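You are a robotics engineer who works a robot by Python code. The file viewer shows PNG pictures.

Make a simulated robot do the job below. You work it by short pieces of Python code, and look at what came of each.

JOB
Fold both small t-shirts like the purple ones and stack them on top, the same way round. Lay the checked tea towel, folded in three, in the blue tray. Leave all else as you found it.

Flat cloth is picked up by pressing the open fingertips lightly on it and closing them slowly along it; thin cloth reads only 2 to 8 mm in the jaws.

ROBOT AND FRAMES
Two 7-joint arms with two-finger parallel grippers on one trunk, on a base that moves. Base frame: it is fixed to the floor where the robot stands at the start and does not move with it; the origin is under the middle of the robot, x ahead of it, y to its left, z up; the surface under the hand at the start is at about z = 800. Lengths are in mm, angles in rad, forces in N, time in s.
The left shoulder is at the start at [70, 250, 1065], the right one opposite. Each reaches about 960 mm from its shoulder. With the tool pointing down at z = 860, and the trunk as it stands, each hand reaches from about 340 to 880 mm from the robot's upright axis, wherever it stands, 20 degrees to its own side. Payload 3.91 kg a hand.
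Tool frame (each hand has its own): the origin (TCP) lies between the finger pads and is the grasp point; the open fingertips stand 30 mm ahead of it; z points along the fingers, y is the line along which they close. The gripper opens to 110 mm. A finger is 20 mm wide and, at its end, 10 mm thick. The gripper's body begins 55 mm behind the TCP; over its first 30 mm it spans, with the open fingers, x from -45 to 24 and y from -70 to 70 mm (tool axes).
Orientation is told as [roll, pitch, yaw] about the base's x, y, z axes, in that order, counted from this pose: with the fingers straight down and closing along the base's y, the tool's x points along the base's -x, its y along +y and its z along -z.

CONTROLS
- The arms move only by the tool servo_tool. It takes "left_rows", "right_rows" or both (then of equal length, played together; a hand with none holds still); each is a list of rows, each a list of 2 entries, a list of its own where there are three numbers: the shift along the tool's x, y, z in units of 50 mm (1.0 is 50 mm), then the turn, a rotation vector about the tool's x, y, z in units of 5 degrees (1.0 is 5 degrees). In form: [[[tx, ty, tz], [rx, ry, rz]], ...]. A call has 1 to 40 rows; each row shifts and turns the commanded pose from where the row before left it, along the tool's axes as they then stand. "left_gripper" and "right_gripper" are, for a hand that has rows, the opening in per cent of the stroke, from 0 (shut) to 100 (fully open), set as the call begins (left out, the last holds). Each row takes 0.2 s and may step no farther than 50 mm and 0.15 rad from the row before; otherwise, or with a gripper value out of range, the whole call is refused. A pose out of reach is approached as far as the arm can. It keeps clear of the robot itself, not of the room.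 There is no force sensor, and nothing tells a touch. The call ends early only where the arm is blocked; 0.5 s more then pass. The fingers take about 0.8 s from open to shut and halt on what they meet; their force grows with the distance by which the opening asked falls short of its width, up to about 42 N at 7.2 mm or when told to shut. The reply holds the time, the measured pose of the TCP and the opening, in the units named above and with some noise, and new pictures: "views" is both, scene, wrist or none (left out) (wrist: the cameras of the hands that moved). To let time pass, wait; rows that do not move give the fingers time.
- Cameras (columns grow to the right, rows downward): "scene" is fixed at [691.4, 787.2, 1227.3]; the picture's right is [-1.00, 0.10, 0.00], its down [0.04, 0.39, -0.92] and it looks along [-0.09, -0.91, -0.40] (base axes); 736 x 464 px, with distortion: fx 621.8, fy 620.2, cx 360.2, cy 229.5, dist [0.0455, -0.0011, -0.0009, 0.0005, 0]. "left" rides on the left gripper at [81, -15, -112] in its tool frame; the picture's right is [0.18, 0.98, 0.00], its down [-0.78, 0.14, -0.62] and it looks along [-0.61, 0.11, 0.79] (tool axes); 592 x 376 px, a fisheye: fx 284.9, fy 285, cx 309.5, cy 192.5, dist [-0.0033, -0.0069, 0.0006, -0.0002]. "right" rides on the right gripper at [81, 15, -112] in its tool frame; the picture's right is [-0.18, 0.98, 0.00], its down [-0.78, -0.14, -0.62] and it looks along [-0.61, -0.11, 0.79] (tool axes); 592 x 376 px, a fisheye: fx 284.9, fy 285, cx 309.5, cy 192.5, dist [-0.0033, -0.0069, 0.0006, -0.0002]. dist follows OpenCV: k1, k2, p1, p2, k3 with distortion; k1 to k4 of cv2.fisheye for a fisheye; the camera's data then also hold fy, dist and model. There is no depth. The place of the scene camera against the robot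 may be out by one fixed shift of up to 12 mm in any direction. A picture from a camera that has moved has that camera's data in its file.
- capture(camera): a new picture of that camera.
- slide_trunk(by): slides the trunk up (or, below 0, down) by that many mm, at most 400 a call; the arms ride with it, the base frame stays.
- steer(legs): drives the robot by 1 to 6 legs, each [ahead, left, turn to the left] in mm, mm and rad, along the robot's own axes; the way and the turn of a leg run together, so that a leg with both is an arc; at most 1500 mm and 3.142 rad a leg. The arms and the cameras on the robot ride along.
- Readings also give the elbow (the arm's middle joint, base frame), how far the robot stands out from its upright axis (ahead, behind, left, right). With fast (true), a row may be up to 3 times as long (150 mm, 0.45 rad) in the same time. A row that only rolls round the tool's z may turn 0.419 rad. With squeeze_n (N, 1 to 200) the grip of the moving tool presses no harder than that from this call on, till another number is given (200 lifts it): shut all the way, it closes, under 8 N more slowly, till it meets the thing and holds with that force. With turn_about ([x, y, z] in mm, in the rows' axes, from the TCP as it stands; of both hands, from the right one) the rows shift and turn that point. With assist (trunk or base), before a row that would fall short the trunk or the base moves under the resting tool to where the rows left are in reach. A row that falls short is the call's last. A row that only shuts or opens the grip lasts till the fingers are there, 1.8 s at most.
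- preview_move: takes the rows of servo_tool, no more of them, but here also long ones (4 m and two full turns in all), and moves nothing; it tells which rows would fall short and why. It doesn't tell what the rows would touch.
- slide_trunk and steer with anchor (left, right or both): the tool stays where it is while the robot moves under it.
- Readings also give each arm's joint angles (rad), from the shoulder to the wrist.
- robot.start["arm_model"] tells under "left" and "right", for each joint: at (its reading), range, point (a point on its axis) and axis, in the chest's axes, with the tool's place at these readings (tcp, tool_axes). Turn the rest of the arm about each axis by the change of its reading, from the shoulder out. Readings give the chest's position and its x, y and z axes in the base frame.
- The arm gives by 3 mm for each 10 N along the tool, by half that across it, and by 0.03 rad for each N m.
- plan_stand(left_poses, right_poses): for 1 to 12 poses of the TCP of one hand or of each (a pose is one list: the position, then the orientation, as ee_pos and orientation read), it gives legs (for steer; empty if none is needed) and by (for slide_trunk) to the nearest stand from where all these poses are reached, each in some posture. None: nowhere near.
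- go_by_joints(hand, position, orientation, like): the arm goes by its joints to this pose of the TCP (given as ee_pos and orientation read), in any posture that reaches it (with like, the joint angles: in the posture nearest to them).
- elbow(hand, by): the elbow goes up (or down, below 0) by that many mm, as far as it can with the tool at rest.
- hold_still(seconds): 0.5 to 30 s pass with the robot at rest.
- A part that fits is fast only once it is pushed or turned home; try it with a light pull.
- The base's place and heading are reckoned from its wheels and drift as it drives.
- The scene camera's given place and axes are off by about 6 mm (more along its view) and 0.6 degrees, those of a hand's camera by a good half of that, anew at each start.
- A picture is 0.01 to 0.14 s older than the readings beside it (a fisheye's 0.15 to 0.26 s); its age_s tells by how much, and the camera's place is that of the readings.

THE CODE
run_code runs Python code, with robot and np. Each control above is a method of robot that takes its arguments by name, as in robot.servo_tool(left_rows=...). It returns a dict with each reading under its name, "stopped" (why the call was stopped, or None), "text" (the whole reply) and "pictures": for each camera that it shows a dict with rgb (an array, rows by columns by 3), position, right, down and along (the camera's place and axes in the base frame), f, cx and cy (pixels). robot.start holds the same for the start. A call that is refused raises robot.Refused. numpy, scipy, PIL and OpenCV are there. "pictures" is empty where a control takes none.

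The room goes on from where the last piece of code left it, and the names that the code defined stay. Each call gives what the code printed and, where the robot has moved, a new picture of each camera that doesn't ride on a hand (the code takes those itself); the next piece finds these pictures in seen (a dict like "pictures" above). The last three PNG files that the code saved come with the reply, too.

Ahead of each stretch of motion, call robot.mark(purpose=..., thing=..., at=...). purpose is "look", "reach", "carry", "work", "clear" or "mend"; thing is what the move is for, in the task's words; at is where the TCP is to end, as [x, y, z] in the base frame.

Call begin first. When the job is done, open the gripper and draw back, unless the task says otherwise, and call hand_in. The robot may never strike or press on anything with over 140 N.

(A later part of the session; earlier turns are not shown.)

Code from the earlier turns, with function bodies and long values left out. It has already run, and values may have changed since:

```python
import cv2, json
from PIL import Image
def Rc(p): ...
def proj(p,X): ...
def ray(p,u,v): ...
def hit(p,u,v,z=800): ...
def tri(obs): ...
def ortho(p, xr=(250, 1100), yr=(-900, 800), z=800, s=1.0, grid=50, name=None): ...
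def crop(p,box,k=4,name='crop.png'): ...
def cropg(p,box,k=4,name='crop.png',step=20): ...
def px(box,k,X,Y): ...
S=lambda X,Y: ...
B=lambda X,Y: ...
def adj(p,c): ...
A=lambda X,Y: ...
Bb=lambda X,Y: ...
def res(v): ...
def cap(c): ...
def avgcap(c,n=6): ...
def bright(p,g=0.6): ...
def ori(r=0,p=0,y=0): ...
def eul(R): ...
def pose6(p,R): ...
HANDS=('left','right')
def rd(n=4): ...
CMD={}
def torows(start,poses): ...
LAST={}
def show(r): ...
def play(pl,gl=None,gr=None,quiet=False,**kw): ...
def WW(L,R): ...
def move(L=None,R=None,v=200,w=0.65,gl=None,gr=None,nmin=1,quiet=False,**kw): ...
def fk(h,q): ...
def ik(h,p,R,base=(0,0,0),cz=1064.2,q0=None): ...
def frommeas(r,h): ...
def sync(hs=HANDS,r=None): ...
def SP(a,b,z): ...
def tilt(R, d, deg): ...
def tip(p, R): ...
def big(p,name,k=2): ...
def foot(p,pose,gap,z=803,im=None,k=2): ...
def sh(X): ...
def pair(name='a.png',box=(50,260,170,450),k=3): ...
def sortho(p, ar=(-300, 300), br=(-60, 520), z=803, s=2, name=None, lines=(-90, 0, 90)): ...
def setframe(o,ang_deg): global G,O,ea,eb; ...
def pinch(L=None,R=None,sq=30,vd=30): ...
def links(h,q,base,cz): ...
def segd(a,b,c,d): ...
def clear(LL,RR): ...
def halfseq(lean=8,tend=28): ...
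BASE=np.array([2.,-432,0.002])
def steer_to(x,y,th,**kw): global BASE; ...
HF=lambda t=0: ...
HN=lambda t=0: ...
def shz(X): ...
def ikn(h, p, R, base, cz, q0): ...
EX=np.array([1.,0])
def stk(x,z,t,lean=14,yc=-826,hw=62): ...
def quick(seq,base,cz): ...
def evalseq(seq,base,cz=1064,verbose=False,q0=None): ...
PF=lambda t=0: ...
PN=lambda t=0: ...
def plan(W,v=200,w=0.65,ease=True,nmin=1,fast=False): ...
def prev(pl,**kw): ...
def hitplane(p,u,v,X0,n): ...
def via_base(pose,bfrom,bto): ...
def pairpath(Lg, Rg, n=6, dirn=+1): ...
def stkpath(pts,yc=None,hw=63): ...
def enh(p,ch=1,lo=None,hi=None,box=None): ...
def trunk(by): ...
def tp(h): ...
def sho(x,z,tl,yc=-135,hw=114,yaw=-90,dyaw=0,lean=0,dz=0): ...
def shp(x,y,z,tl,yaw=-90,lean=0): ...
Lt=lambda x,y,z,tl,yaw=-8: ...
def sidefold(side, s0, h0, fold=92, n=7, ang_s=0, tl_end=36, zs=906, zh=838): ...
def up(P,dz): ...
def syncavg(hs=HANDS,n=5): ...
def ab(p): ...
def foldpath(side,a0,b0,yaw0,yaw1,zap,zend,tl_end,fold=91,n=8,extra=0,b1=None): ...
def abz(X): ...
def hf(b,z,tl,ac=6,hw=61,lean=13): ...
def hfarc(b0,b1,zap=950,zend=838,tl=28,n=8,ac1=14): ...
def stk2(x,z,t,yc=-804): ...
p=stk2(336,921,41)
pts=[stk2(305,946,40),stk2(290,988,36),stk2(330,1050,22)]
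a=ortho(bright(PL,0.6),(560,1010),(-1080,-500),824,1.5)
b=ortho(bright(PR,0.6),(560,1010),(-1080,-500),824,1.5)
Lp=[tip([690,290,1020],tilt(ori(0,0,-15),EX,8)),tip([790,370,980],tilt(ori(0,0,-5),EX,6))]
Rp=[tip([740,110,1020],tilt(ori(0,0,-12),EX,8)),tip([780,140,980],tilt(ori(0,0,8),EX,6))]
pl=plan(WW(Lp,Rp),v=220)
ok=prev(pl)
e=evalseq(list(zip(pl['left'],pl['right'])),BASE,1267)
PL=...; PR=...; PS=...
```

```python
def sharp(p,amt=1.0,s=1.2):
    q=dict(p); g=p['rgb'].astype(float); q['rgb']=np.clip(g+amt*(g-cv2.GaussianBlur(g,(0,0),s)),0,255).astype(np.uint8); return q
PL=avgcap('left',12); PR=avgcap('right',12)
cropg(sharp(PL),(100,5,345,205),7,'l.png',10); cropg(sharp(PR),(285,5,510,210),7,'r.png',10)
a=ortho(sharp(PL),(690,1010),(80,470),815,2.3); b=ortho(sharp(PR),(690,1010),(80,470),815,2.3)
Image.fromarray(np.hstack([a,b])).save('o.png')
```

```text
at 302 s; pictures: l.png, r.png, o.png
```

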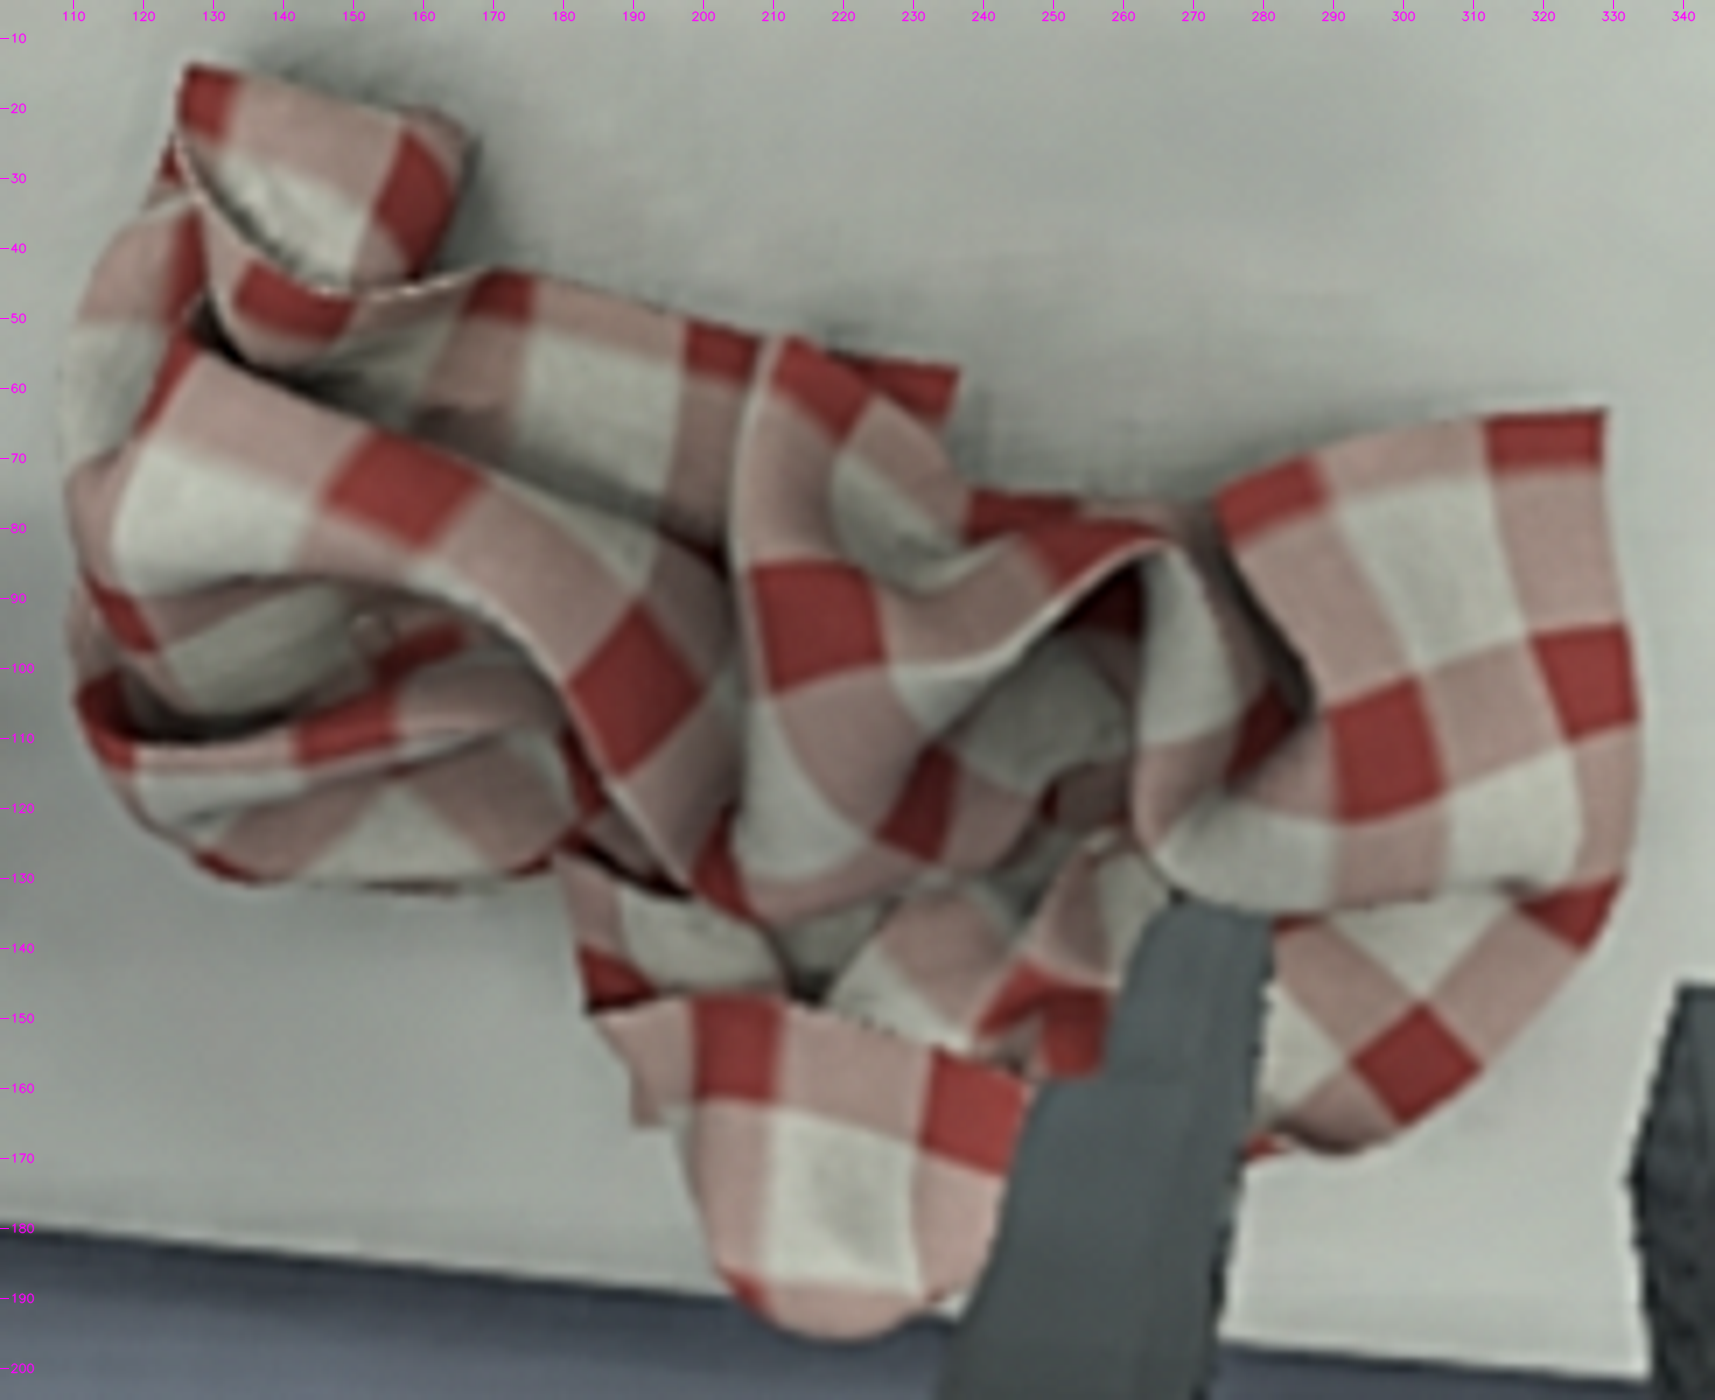

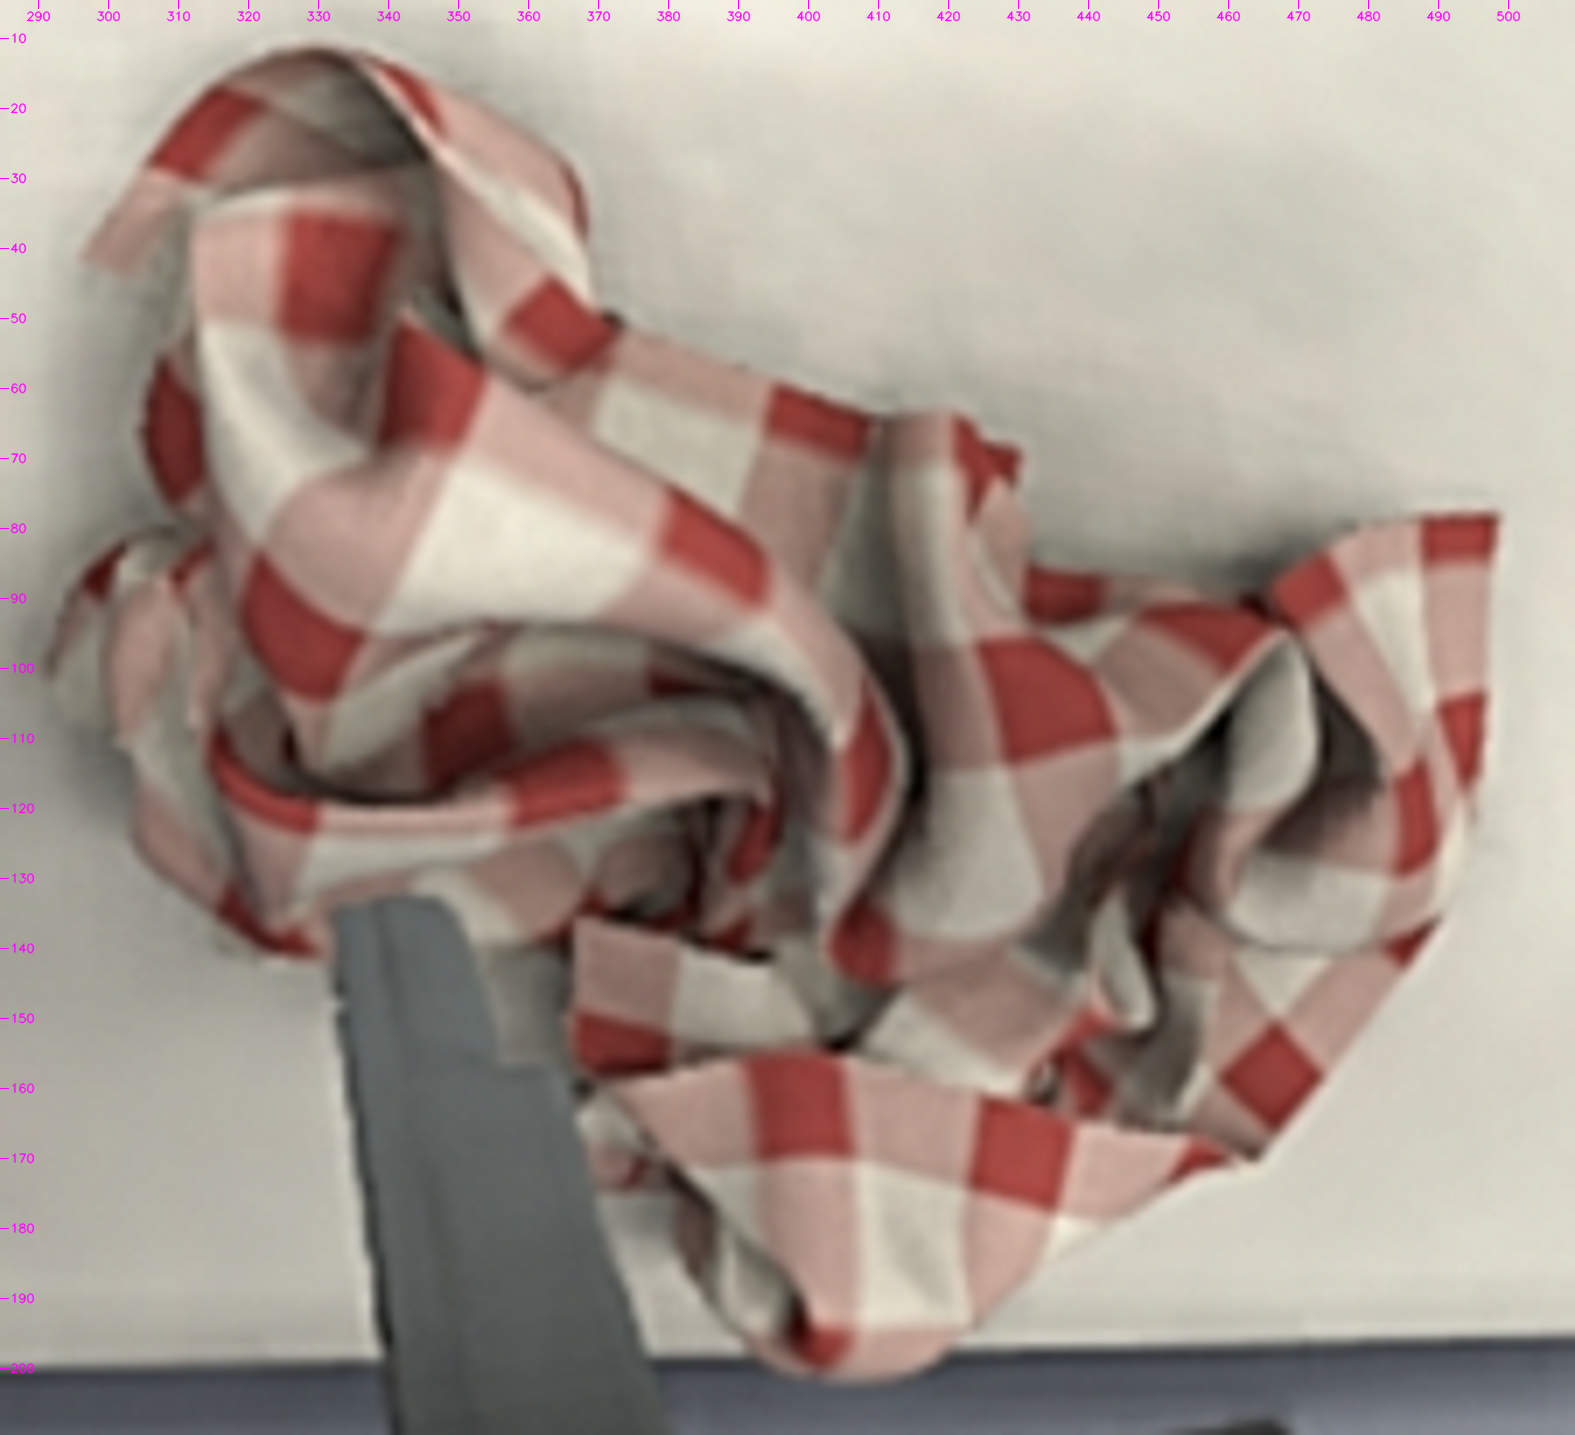

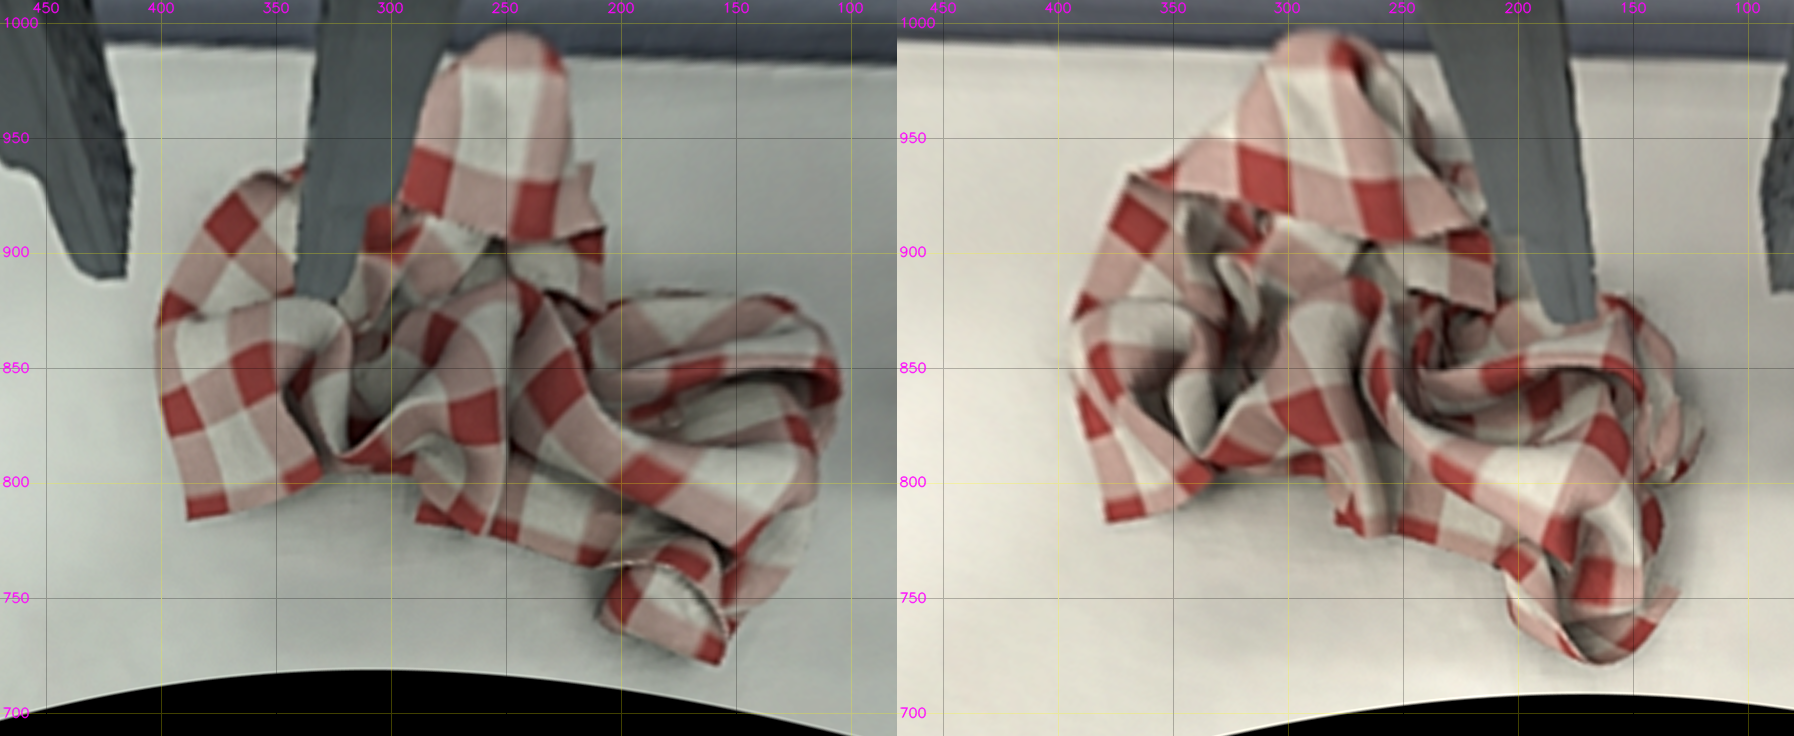

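```python
PS0=PS
def T2(l,r_):
    X,e=tri([(PL,*l),(PR,*r_)]); return X.round(),np.round(e[0],1)
for nm,l,r_ in (('K1',(329,63),(498.5,78)),('K1 red in',(312,72),(488,85)),('red2 a',(287,70),(474,83)),('red2 b',(273.5,76),(466,89)),('side red',(332,94),(497,104)),('side red b',(334,107),(496,117)),('inner red',(302,102),(487,113)),
                ('K3',(184,149.5),(372,159.5)),('K3 red a',(199,147),(391,156)),('K3 red b',(211,147.5),(404,155.5)),('K3 red c',(199,162),(393,170)),('K3 red d',(210,162),(406,170)),('red2',(233,154),(424,161)),('top',(208,188),(406,194)),
                ('under',(179,126),(367,136)),('under red',(182,140),(366,149)),('K2',(119,35),(296,42))):
    print(nm,*T2(l,r_))
print(proj(PS,np.array([[905,222,830.]])))
```

```text
K1 [788. 390. 801.] 0.4
K1 red in [799. 372. 805.] 0.7
red2 a [796. 345. 812.] 0.8
red2 b [802. 331. 818.] 0.2
side red [826. 398. 803.] 0.2
side red b [844. 403. 803.] 1.5
inner red [827. 364. 830.] 0.3
K3 [900. 216. 831.] 0.3
K3 red a [893. 240. 834.] 0.2
K3 red b [891. 256. 836.] 0.1
K3 red c [906. 242. 846.] 0.3
K3 red d [903. 258. 850.] 0.2
red2 [898. 285. 838.] 0.3
top [927. 257. 869.] 0.7
under [872. 210. 819.] 0.4
under red [893. 210. 818.] 0.3
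K2 [753. 129. 797.] 4.6
[[104.87794562 363.25047462]]
at 302 s; pictures: none, as the robot has not moved
```

```python
RLt=tilt(ori(0,0,11),EX,6); RRt=tilt(ori(0,0,-84),EX,9)
gL=tip([803,376,799.5],RLt); gR=tip([903,231,820],RRt)
Lp=[tip([780,395,920],tilt(ori(0,0,3),EX,8)),tip([793,380,862],RLt)]
Rp=[tip([850,170,950],tilt(ori(0,0,-45),EX,9)),tip([892,229,895],RRt)]
pl=plan(WW(Lp,Rp),v=170,w=0.72)
ok=prev(pl); e=evalseq(list(zip(pl['left'],pl['right']))+[(gL,gR)],BASE,1267,verbose=False); print(e, evalseq([(gL,gR)],BASE,1267))
if ok and e[0]>0:
    robot.mark(purpose='reach',thing='checked tea towel',at=[float(v) for v in gR[0]])
    play(pl,gl=30,gr=32)
    PS=avgcap('scene',4); PL=avgcap('left',5); PR=avgcap('right',5)
    Image.fromarray(foot(bright(PL,0.8),gL,30,z=803,k=3)[:700,500:1400]).save('l.png'); Image.fromarray(foot(bright(PR,0.8),gR,32,z=835,k=3)[:700,450:1350]).save('r.png')
```

```text
13 rows: every row is in reach
(31, 0.0, -174) (31, 0.0, 0)
left [789.  378.8 888.7] [-1.3 -6.1 11.1] gap 30.2 cmd [789.9 380.  891.8] q [1.323, 0.419, -1.656, 1.278, 1.318, -1.253, 1.04]
right [888.7 229.1 922.4] [  8.6  -1.2 -84.3] gap 32.4 cmd [887.3 229.  924.6] q [1.349, 0.035, -1.559, 0.717, -1.836, 1.299, -0.89]
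t 305.3 stopped None base [101.5, 206.4, 0.068] chest [106.2, 208.5, 1266.2]
at 305 s; pictures: scene, l.png, r.png
```

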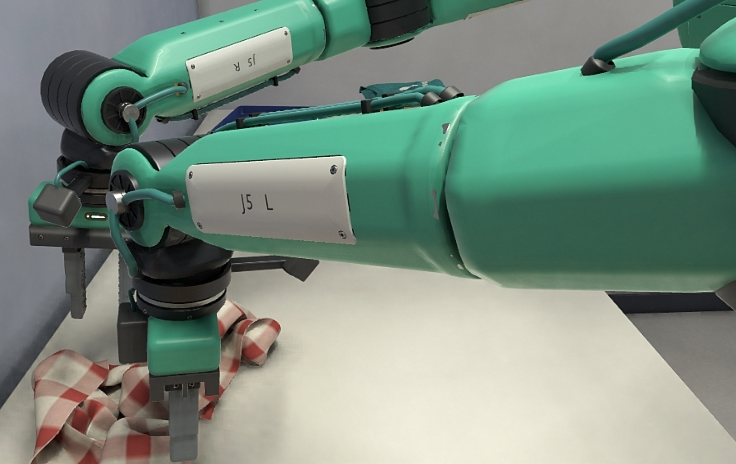

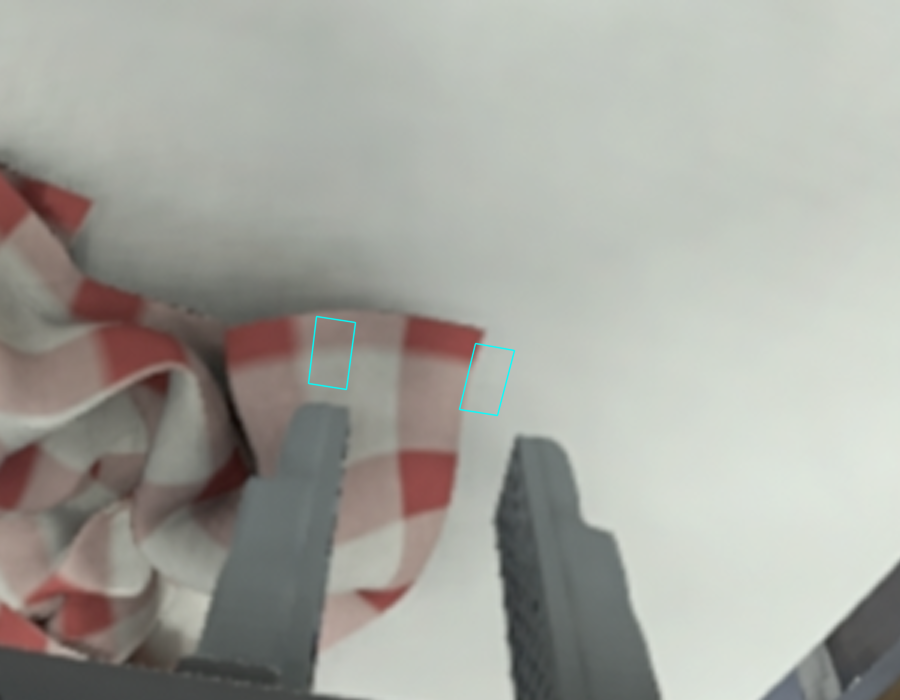

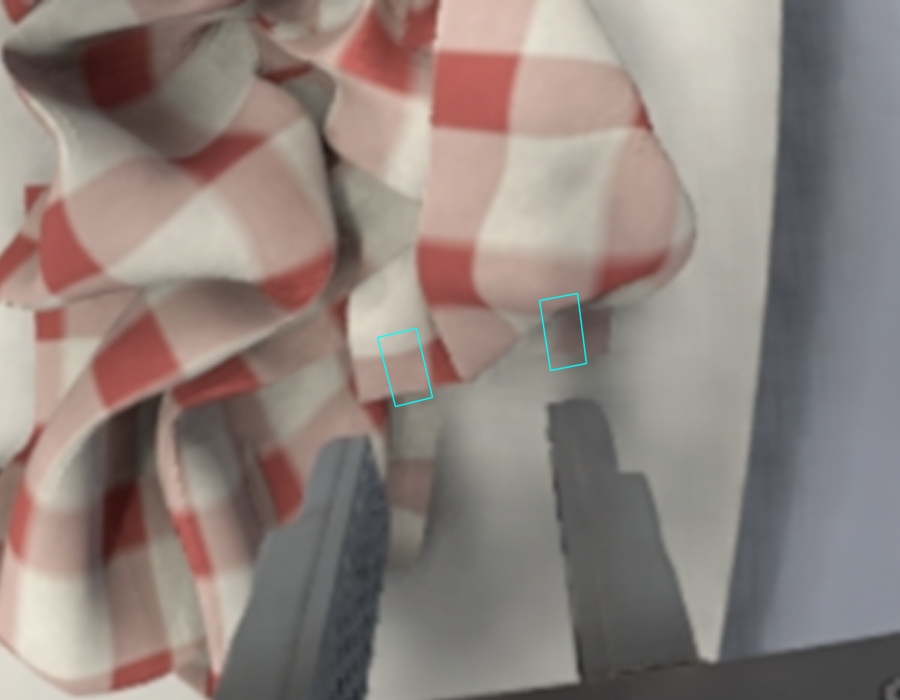

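```python
robot.mark(purpose='reach',thing='checked tea towel',at=[803,372,830])
move(L=[tip([803,372,815],RLt)],R=[tip([902,233,842],RRt)],v=100)
r=LAST['r']; dz={h:r[h+'_ee_pos'][2]-CMD[h][0][2] for h in HANDS}; print(dz)
MK=dict(purpose='work',thing='checked tea towel (spread)',at=[700,200,1420])
pinch(L=tip([803,372,799.8-0.7*dz['left']],RLt),R=tip([902,233,819-0.7*dz['right']],RRt),sq=35,vd=35)
PS=avgcap('scene',3); PL=avgcap('left',4); PR=avgcap('right',4)
pair('p.png',box=(20,230,170,450))
```

```text
left [799.3 370.3 842.6] [-1.3 -6.1 11.1] gap 30.2 cmd [799.9 372.  844.8] q [1.269, 0.349, -1.681, 1.148, 1.307, -1.183, 0.998]
right [901.6 233.6 871.2] [  8.6  -1.2 -84.2] gap 32.4 cmd [897.3 233.  871.6] q [1.283, -0.105, -1.557, 0.414, -1.827, 1.203, -1.044]
t 306.7 stopped None base [101.5, 206.4, 0.068] chest [106.0, 208.7, 1267.8]
{'left': np.float64(-2.2356568610481418), 'right': np.float64(-0.4306502178541223)}
touch z [(831.8, np.float64(831.2)), (846.9, np.float64(848.9))]
left [799.1 371.8 832. ] [-1.1 -5.8 11.1] gap 0.0 cmd [799.9 372.  831.2] q [1.251, 0.337, -1.681, 1.119, 1.3, -1.175, 0.986]
right [900.2 235.3 846.9] [  8.8  -1.3 -84.1] gap 2.2 cmd [897.3 233.  848.9] q [1.251, -0.175, -1.553, 0.264, -1.819, 1.152, -1.121]
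t 314.0 stopped None base [101.5, 206.4, 0.068] chest [104.9, 208.5, 1267.4]
at 314 s; pictures: scene, p.png
```

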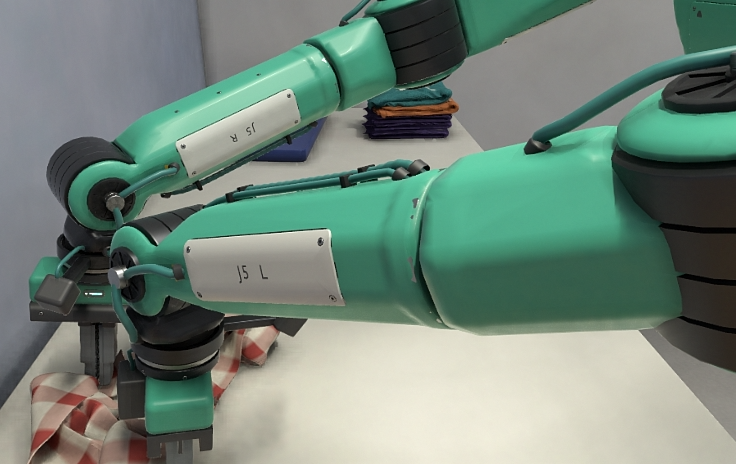

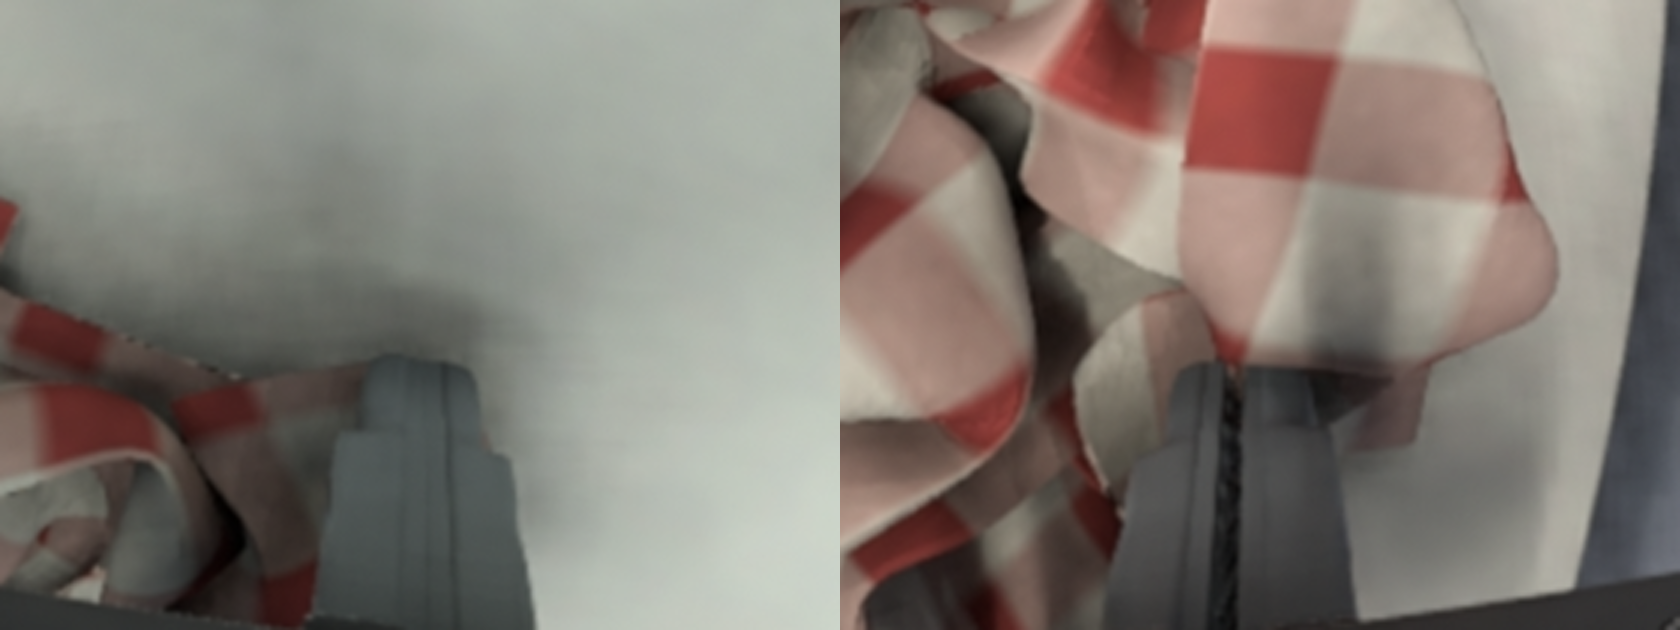

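```python
robot.mark(purpose='mend',thing='checked tea towel',at=[803,372,842])
RLt=tilt(ori(0,0,11),EX,2)
move(L=[tip([803,371,814],RLt)],gl=34,v=40,nmin=3)
PL=avgcap('left',5)
Image.fromarray(foot(bright(PL,0.7),tip([803,370,799.5],RLt),34,z=802,k=4)[200:1000,700:1700]).save('l.png')
```

```text
left [801.5 371.5 843.7] [-0.6 -1.8 11.1] gap 34.1 cmd [802. 371. 844.] q [1.264, 0.316, -1.658, 1.07, 1.368, -1.243, 0.929]
right [902.8 235.5 847.8] [  8.8  -1.3 -84.1] gap 2.2 cmd [897.3 233.  848.9] q [1.253, -0.175, -1.553, 0.265, -1.819, 1.152, -1.119]
t 314.9 stopped None base [101.5, 206.4, 0.068] chest [106.2, 207.4, 1268.1]
at 315 s; pictures: scene, l.png
```

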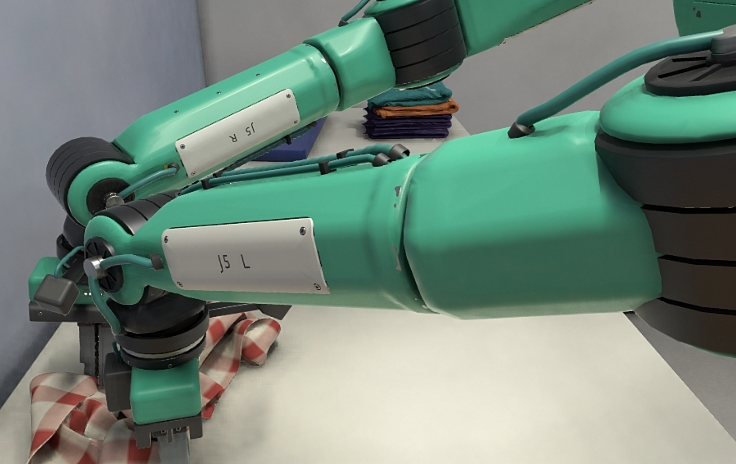

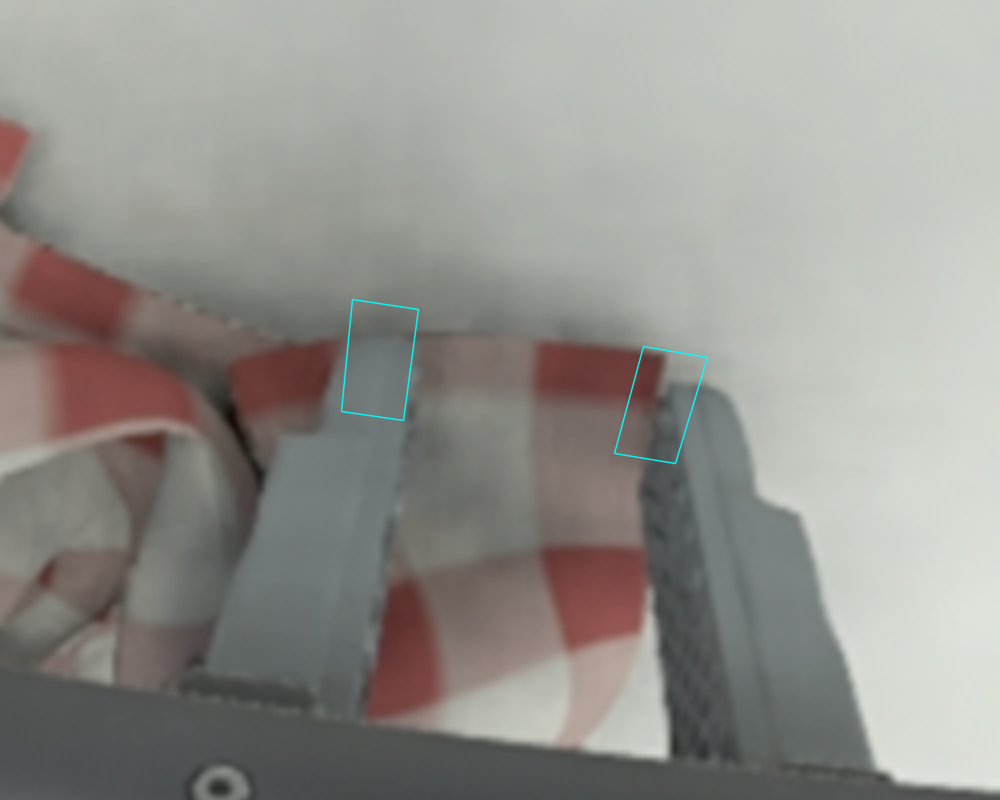

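```python
RLt=ori(0,0,11)
MK=dict(purpose='mend',thing='checked tea towel',at=[807,370,828])
pinch(L=tip([807,369.5,797.6],RLt),sq=35,vd=30)
PL=avgcap('left',4); PR=avgcap('right',2)
pair('p.png',box=(20,230,170,450))
```

```text
touch z [(832.0, np.float64(827.6)), (849.1, np.float64(848.9))]
left [806.2 368.9 833. ] [-0.7 -0.1 10.7] gap 0.3 cmd [807.  369.5 827.6] q [1.243, 0.272, -1.641, 0.976, 1.391, -1.251, 0.862]
right [899.8 233.9 849.1] [  8.9  -1.2 -84.1] gap 2.2 cmd [897.3 233.  848.9] q [1.251, -0.176, -1.552, 0.26, -1.819, 1.15, -1.122]
t 317.5 stopped None base [101.5, 206.4, 0.068] chest [103.8, 207.6, 1266.3]
at 318 s; pictures: scene, p.png
```

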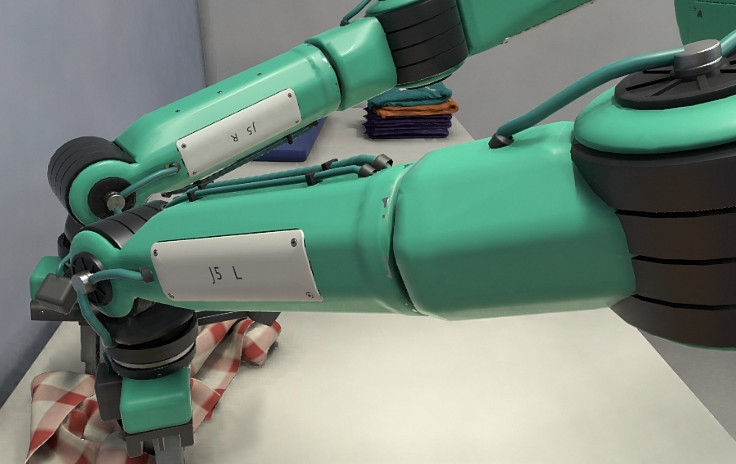

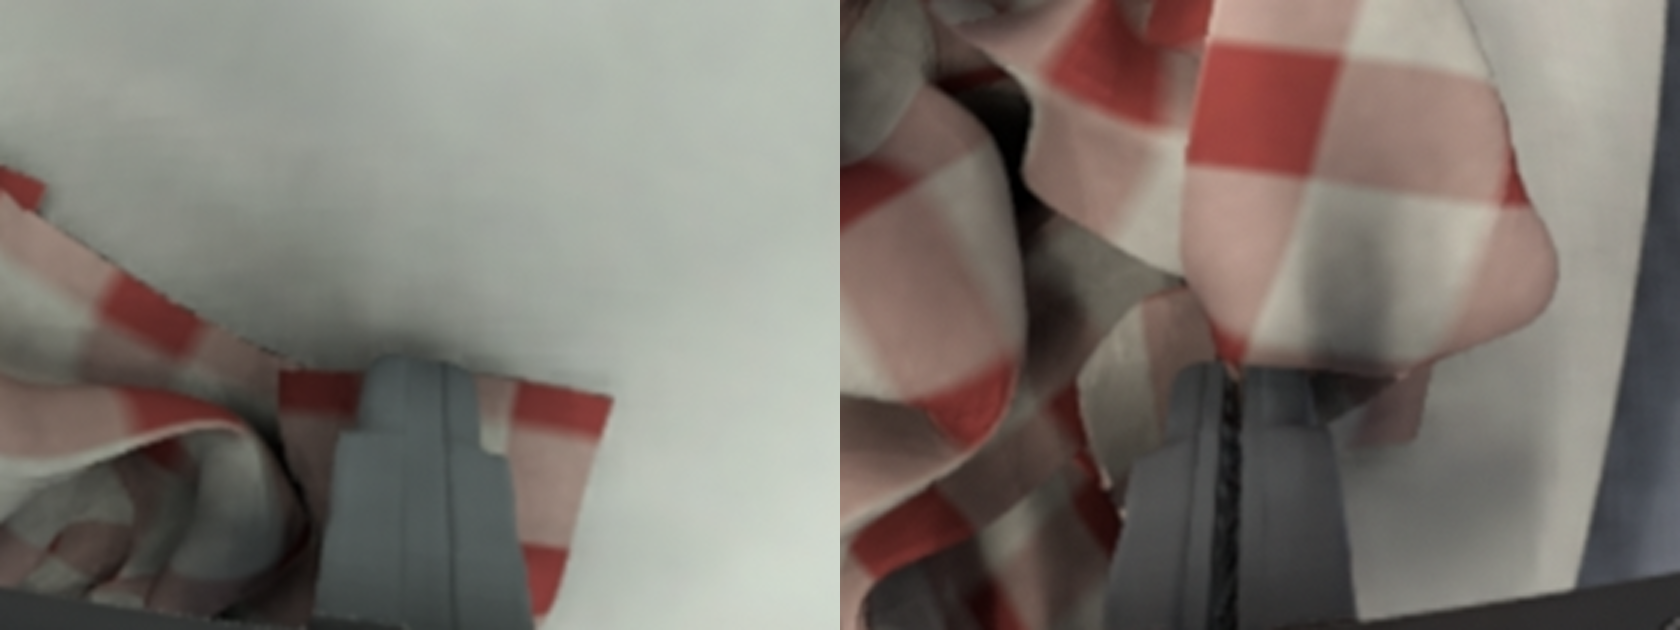

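```python
robot.mark(purpose='mend',thing='checked tea towel',at=[812,385,856])
move(L=[tip([807,370,812],RLt)],v=50,quiet=True)
move(L=[tip([812,386,826],RLt)],gl=42,v=50,nmin=3)
PL=avgcap('left',6); PR=avgcap('right',3)
ortho(bright(sharp(PL,0.6),0.7),(760,900),(300,440),802,6,grid=10,name='o.png'); cropg(bright(sharp(PL,0.6),0.7),(190,60,410,260),5,'l.png')
```

```text
left [812.  386.6 855.2] [-0.3  0.2 10.7] gap 41.6 cmd [812. 386. 856.] q [1.281, 0.312, -1.646, 1.009, 1.421, -1.283, 0.85]
right [901.2 235.7 847.1] [  9.   -1.3 -84. ] gap 2.2 cmd [897.3 233.  848.9] q [1.253, -0.175, -1.553, 0.265, -1.819, 1.152, -1.119]
t 319.5 stopped None base [101.5, 206.4, 0.068] chest [105.6, 208.8, 1266.8]
at 320 s; pictures: scene, o.png, l.png
```

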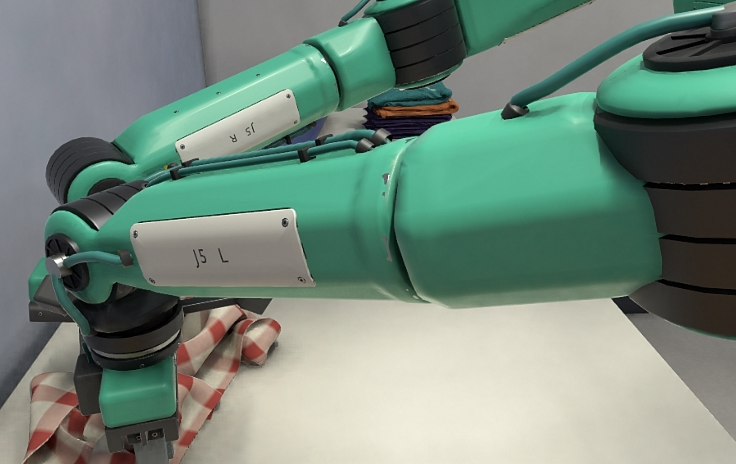

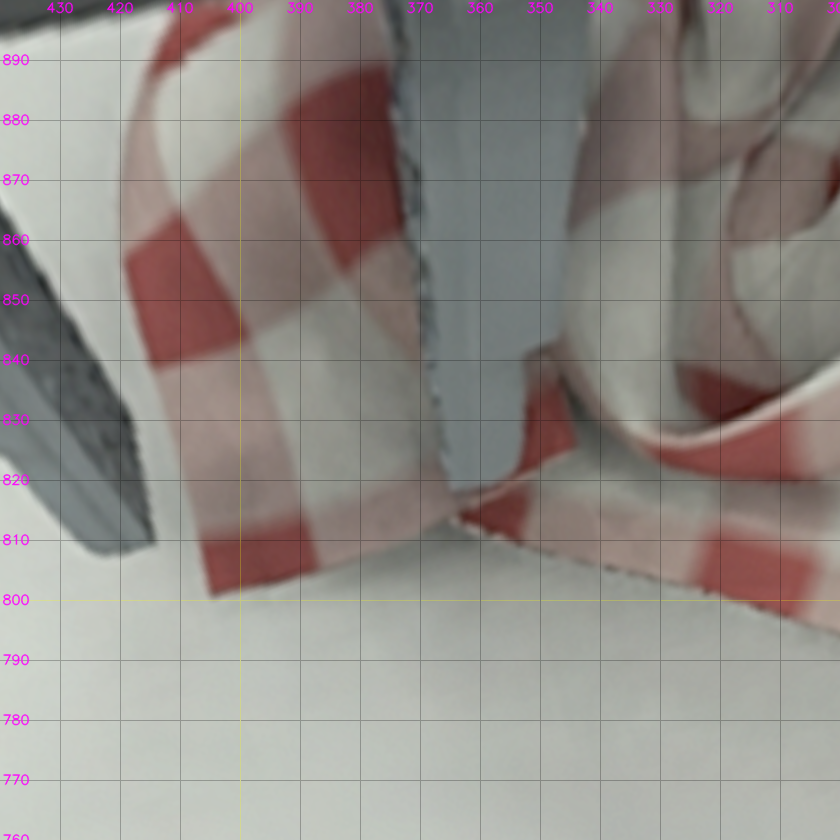

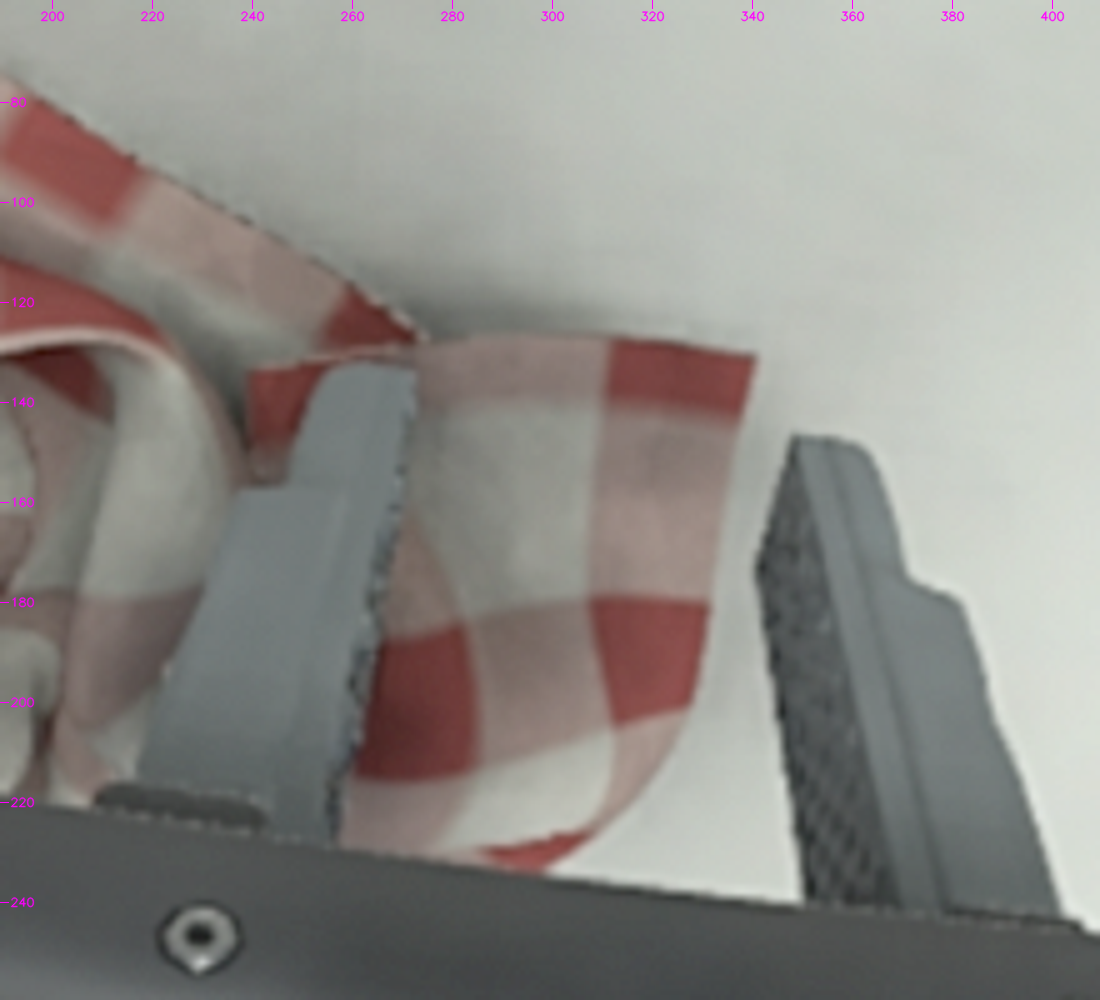

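```python
RLt=ori(0,0,-76); c=np.array([829.5,401])
pl=plan(WW([tip([822,398,835],ori(0,0,-35)),tip([*c,826],ori(0,0,-72)),tip([*c,812],RLt)],None),v=80,w=0.72)
ok=prev(pl); e=evalseq([(l,CMD['right']) for l in pl['left']],BASE,1267); print(e)
if ok and e[0]>3:
    robot.mark(purpose='mend',thing='checked tea towel',at=[829,401,828])
    play(pl,gl=44)
    PL=avgcap('left',4)
    Image.fromarray(foot(bright(PL,0.7),tip([*c,799.5],RLt),44,z=802,k=4)[200:1000,700:1700]).save('l.png')
```

```text
12 rows: every row is in reach
(5, 0.0, 0)
left [829.2 400.2 839.5] [  0.1  -0.1 -76.3] gap 43.6 cmd [829.5 401.  842. ] q [1.271, 0.274, -1.662, 0.883, 1.443, -1.251, -0.75]
right [901.3 235.8 847. ] [  9.   -1.3 -84. ] gap 2.2 cmd [897.3 233.  848.9] q [1.251, -0.175, -1.553, 0.262, -1.819, 1.152, -1.121]
t 322.4 stopped None base [101.5, 206.4, 0.068] chest [105.6, 208.9, 1267.0]
at 322 s; pictures: scene, l.png
```

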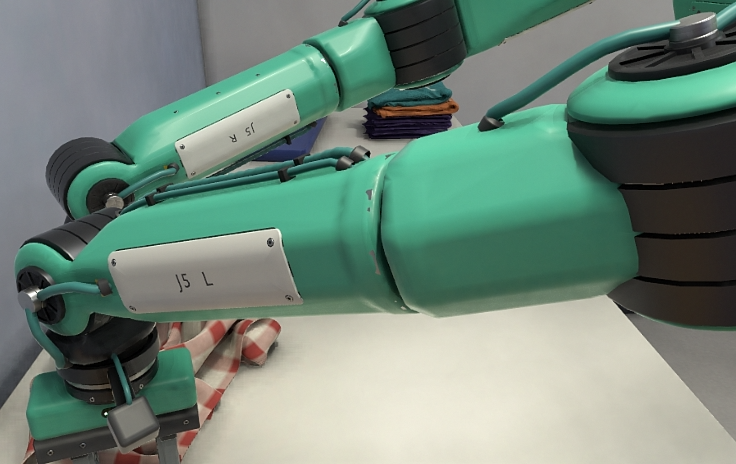

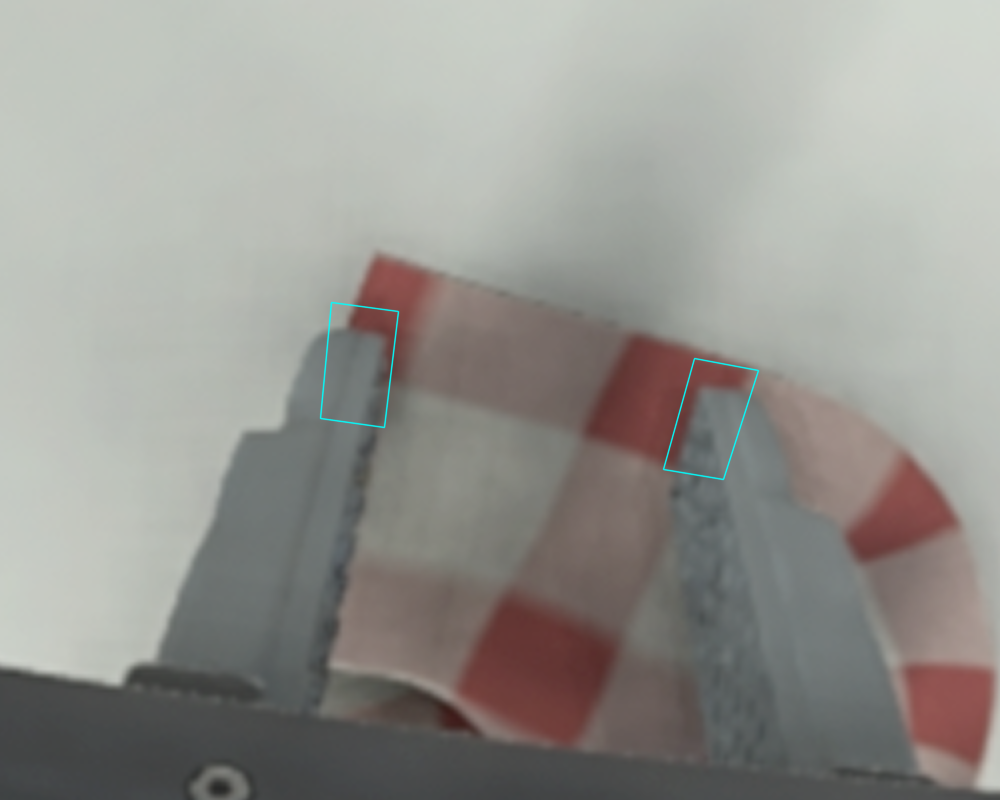

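```python
MK=dict(purpose='mend',thing='checked tea towel',at=[829,404,828])
pinch(L=tip([829.5,404,798],RLt),sq=35,vd=30)
PL=avgcap('left',4); PR=avgcap('right',2)
pair('p.png',box=(20,230,170,450))
```

```text
touch z [(831.2, np.float64(828.0)), (847.8, np.float64(848.9))]
left [828.9 402.1 831.9] [  0.2  -0.1 -76.1] gap 2.2 cmd [829.5 404.  828. ] q [1.267, 0.267, -1.686, 0.864, 1.463, -1.229, -0.763]
right [901.1 235.3 847.8] [  8.9  -1.2 -84.1] gap 2.2 cmd [897.3 233.  848.9] q [1.251, -0.175, -1.553, 0.262, -1.819, 1.152, -1.122]
t 325.4 stopped None base [101.5, 206.4, 0.068] chest [105.9, 208.5, 1267.6]
at 325 s; pictures: scene, p.png
```

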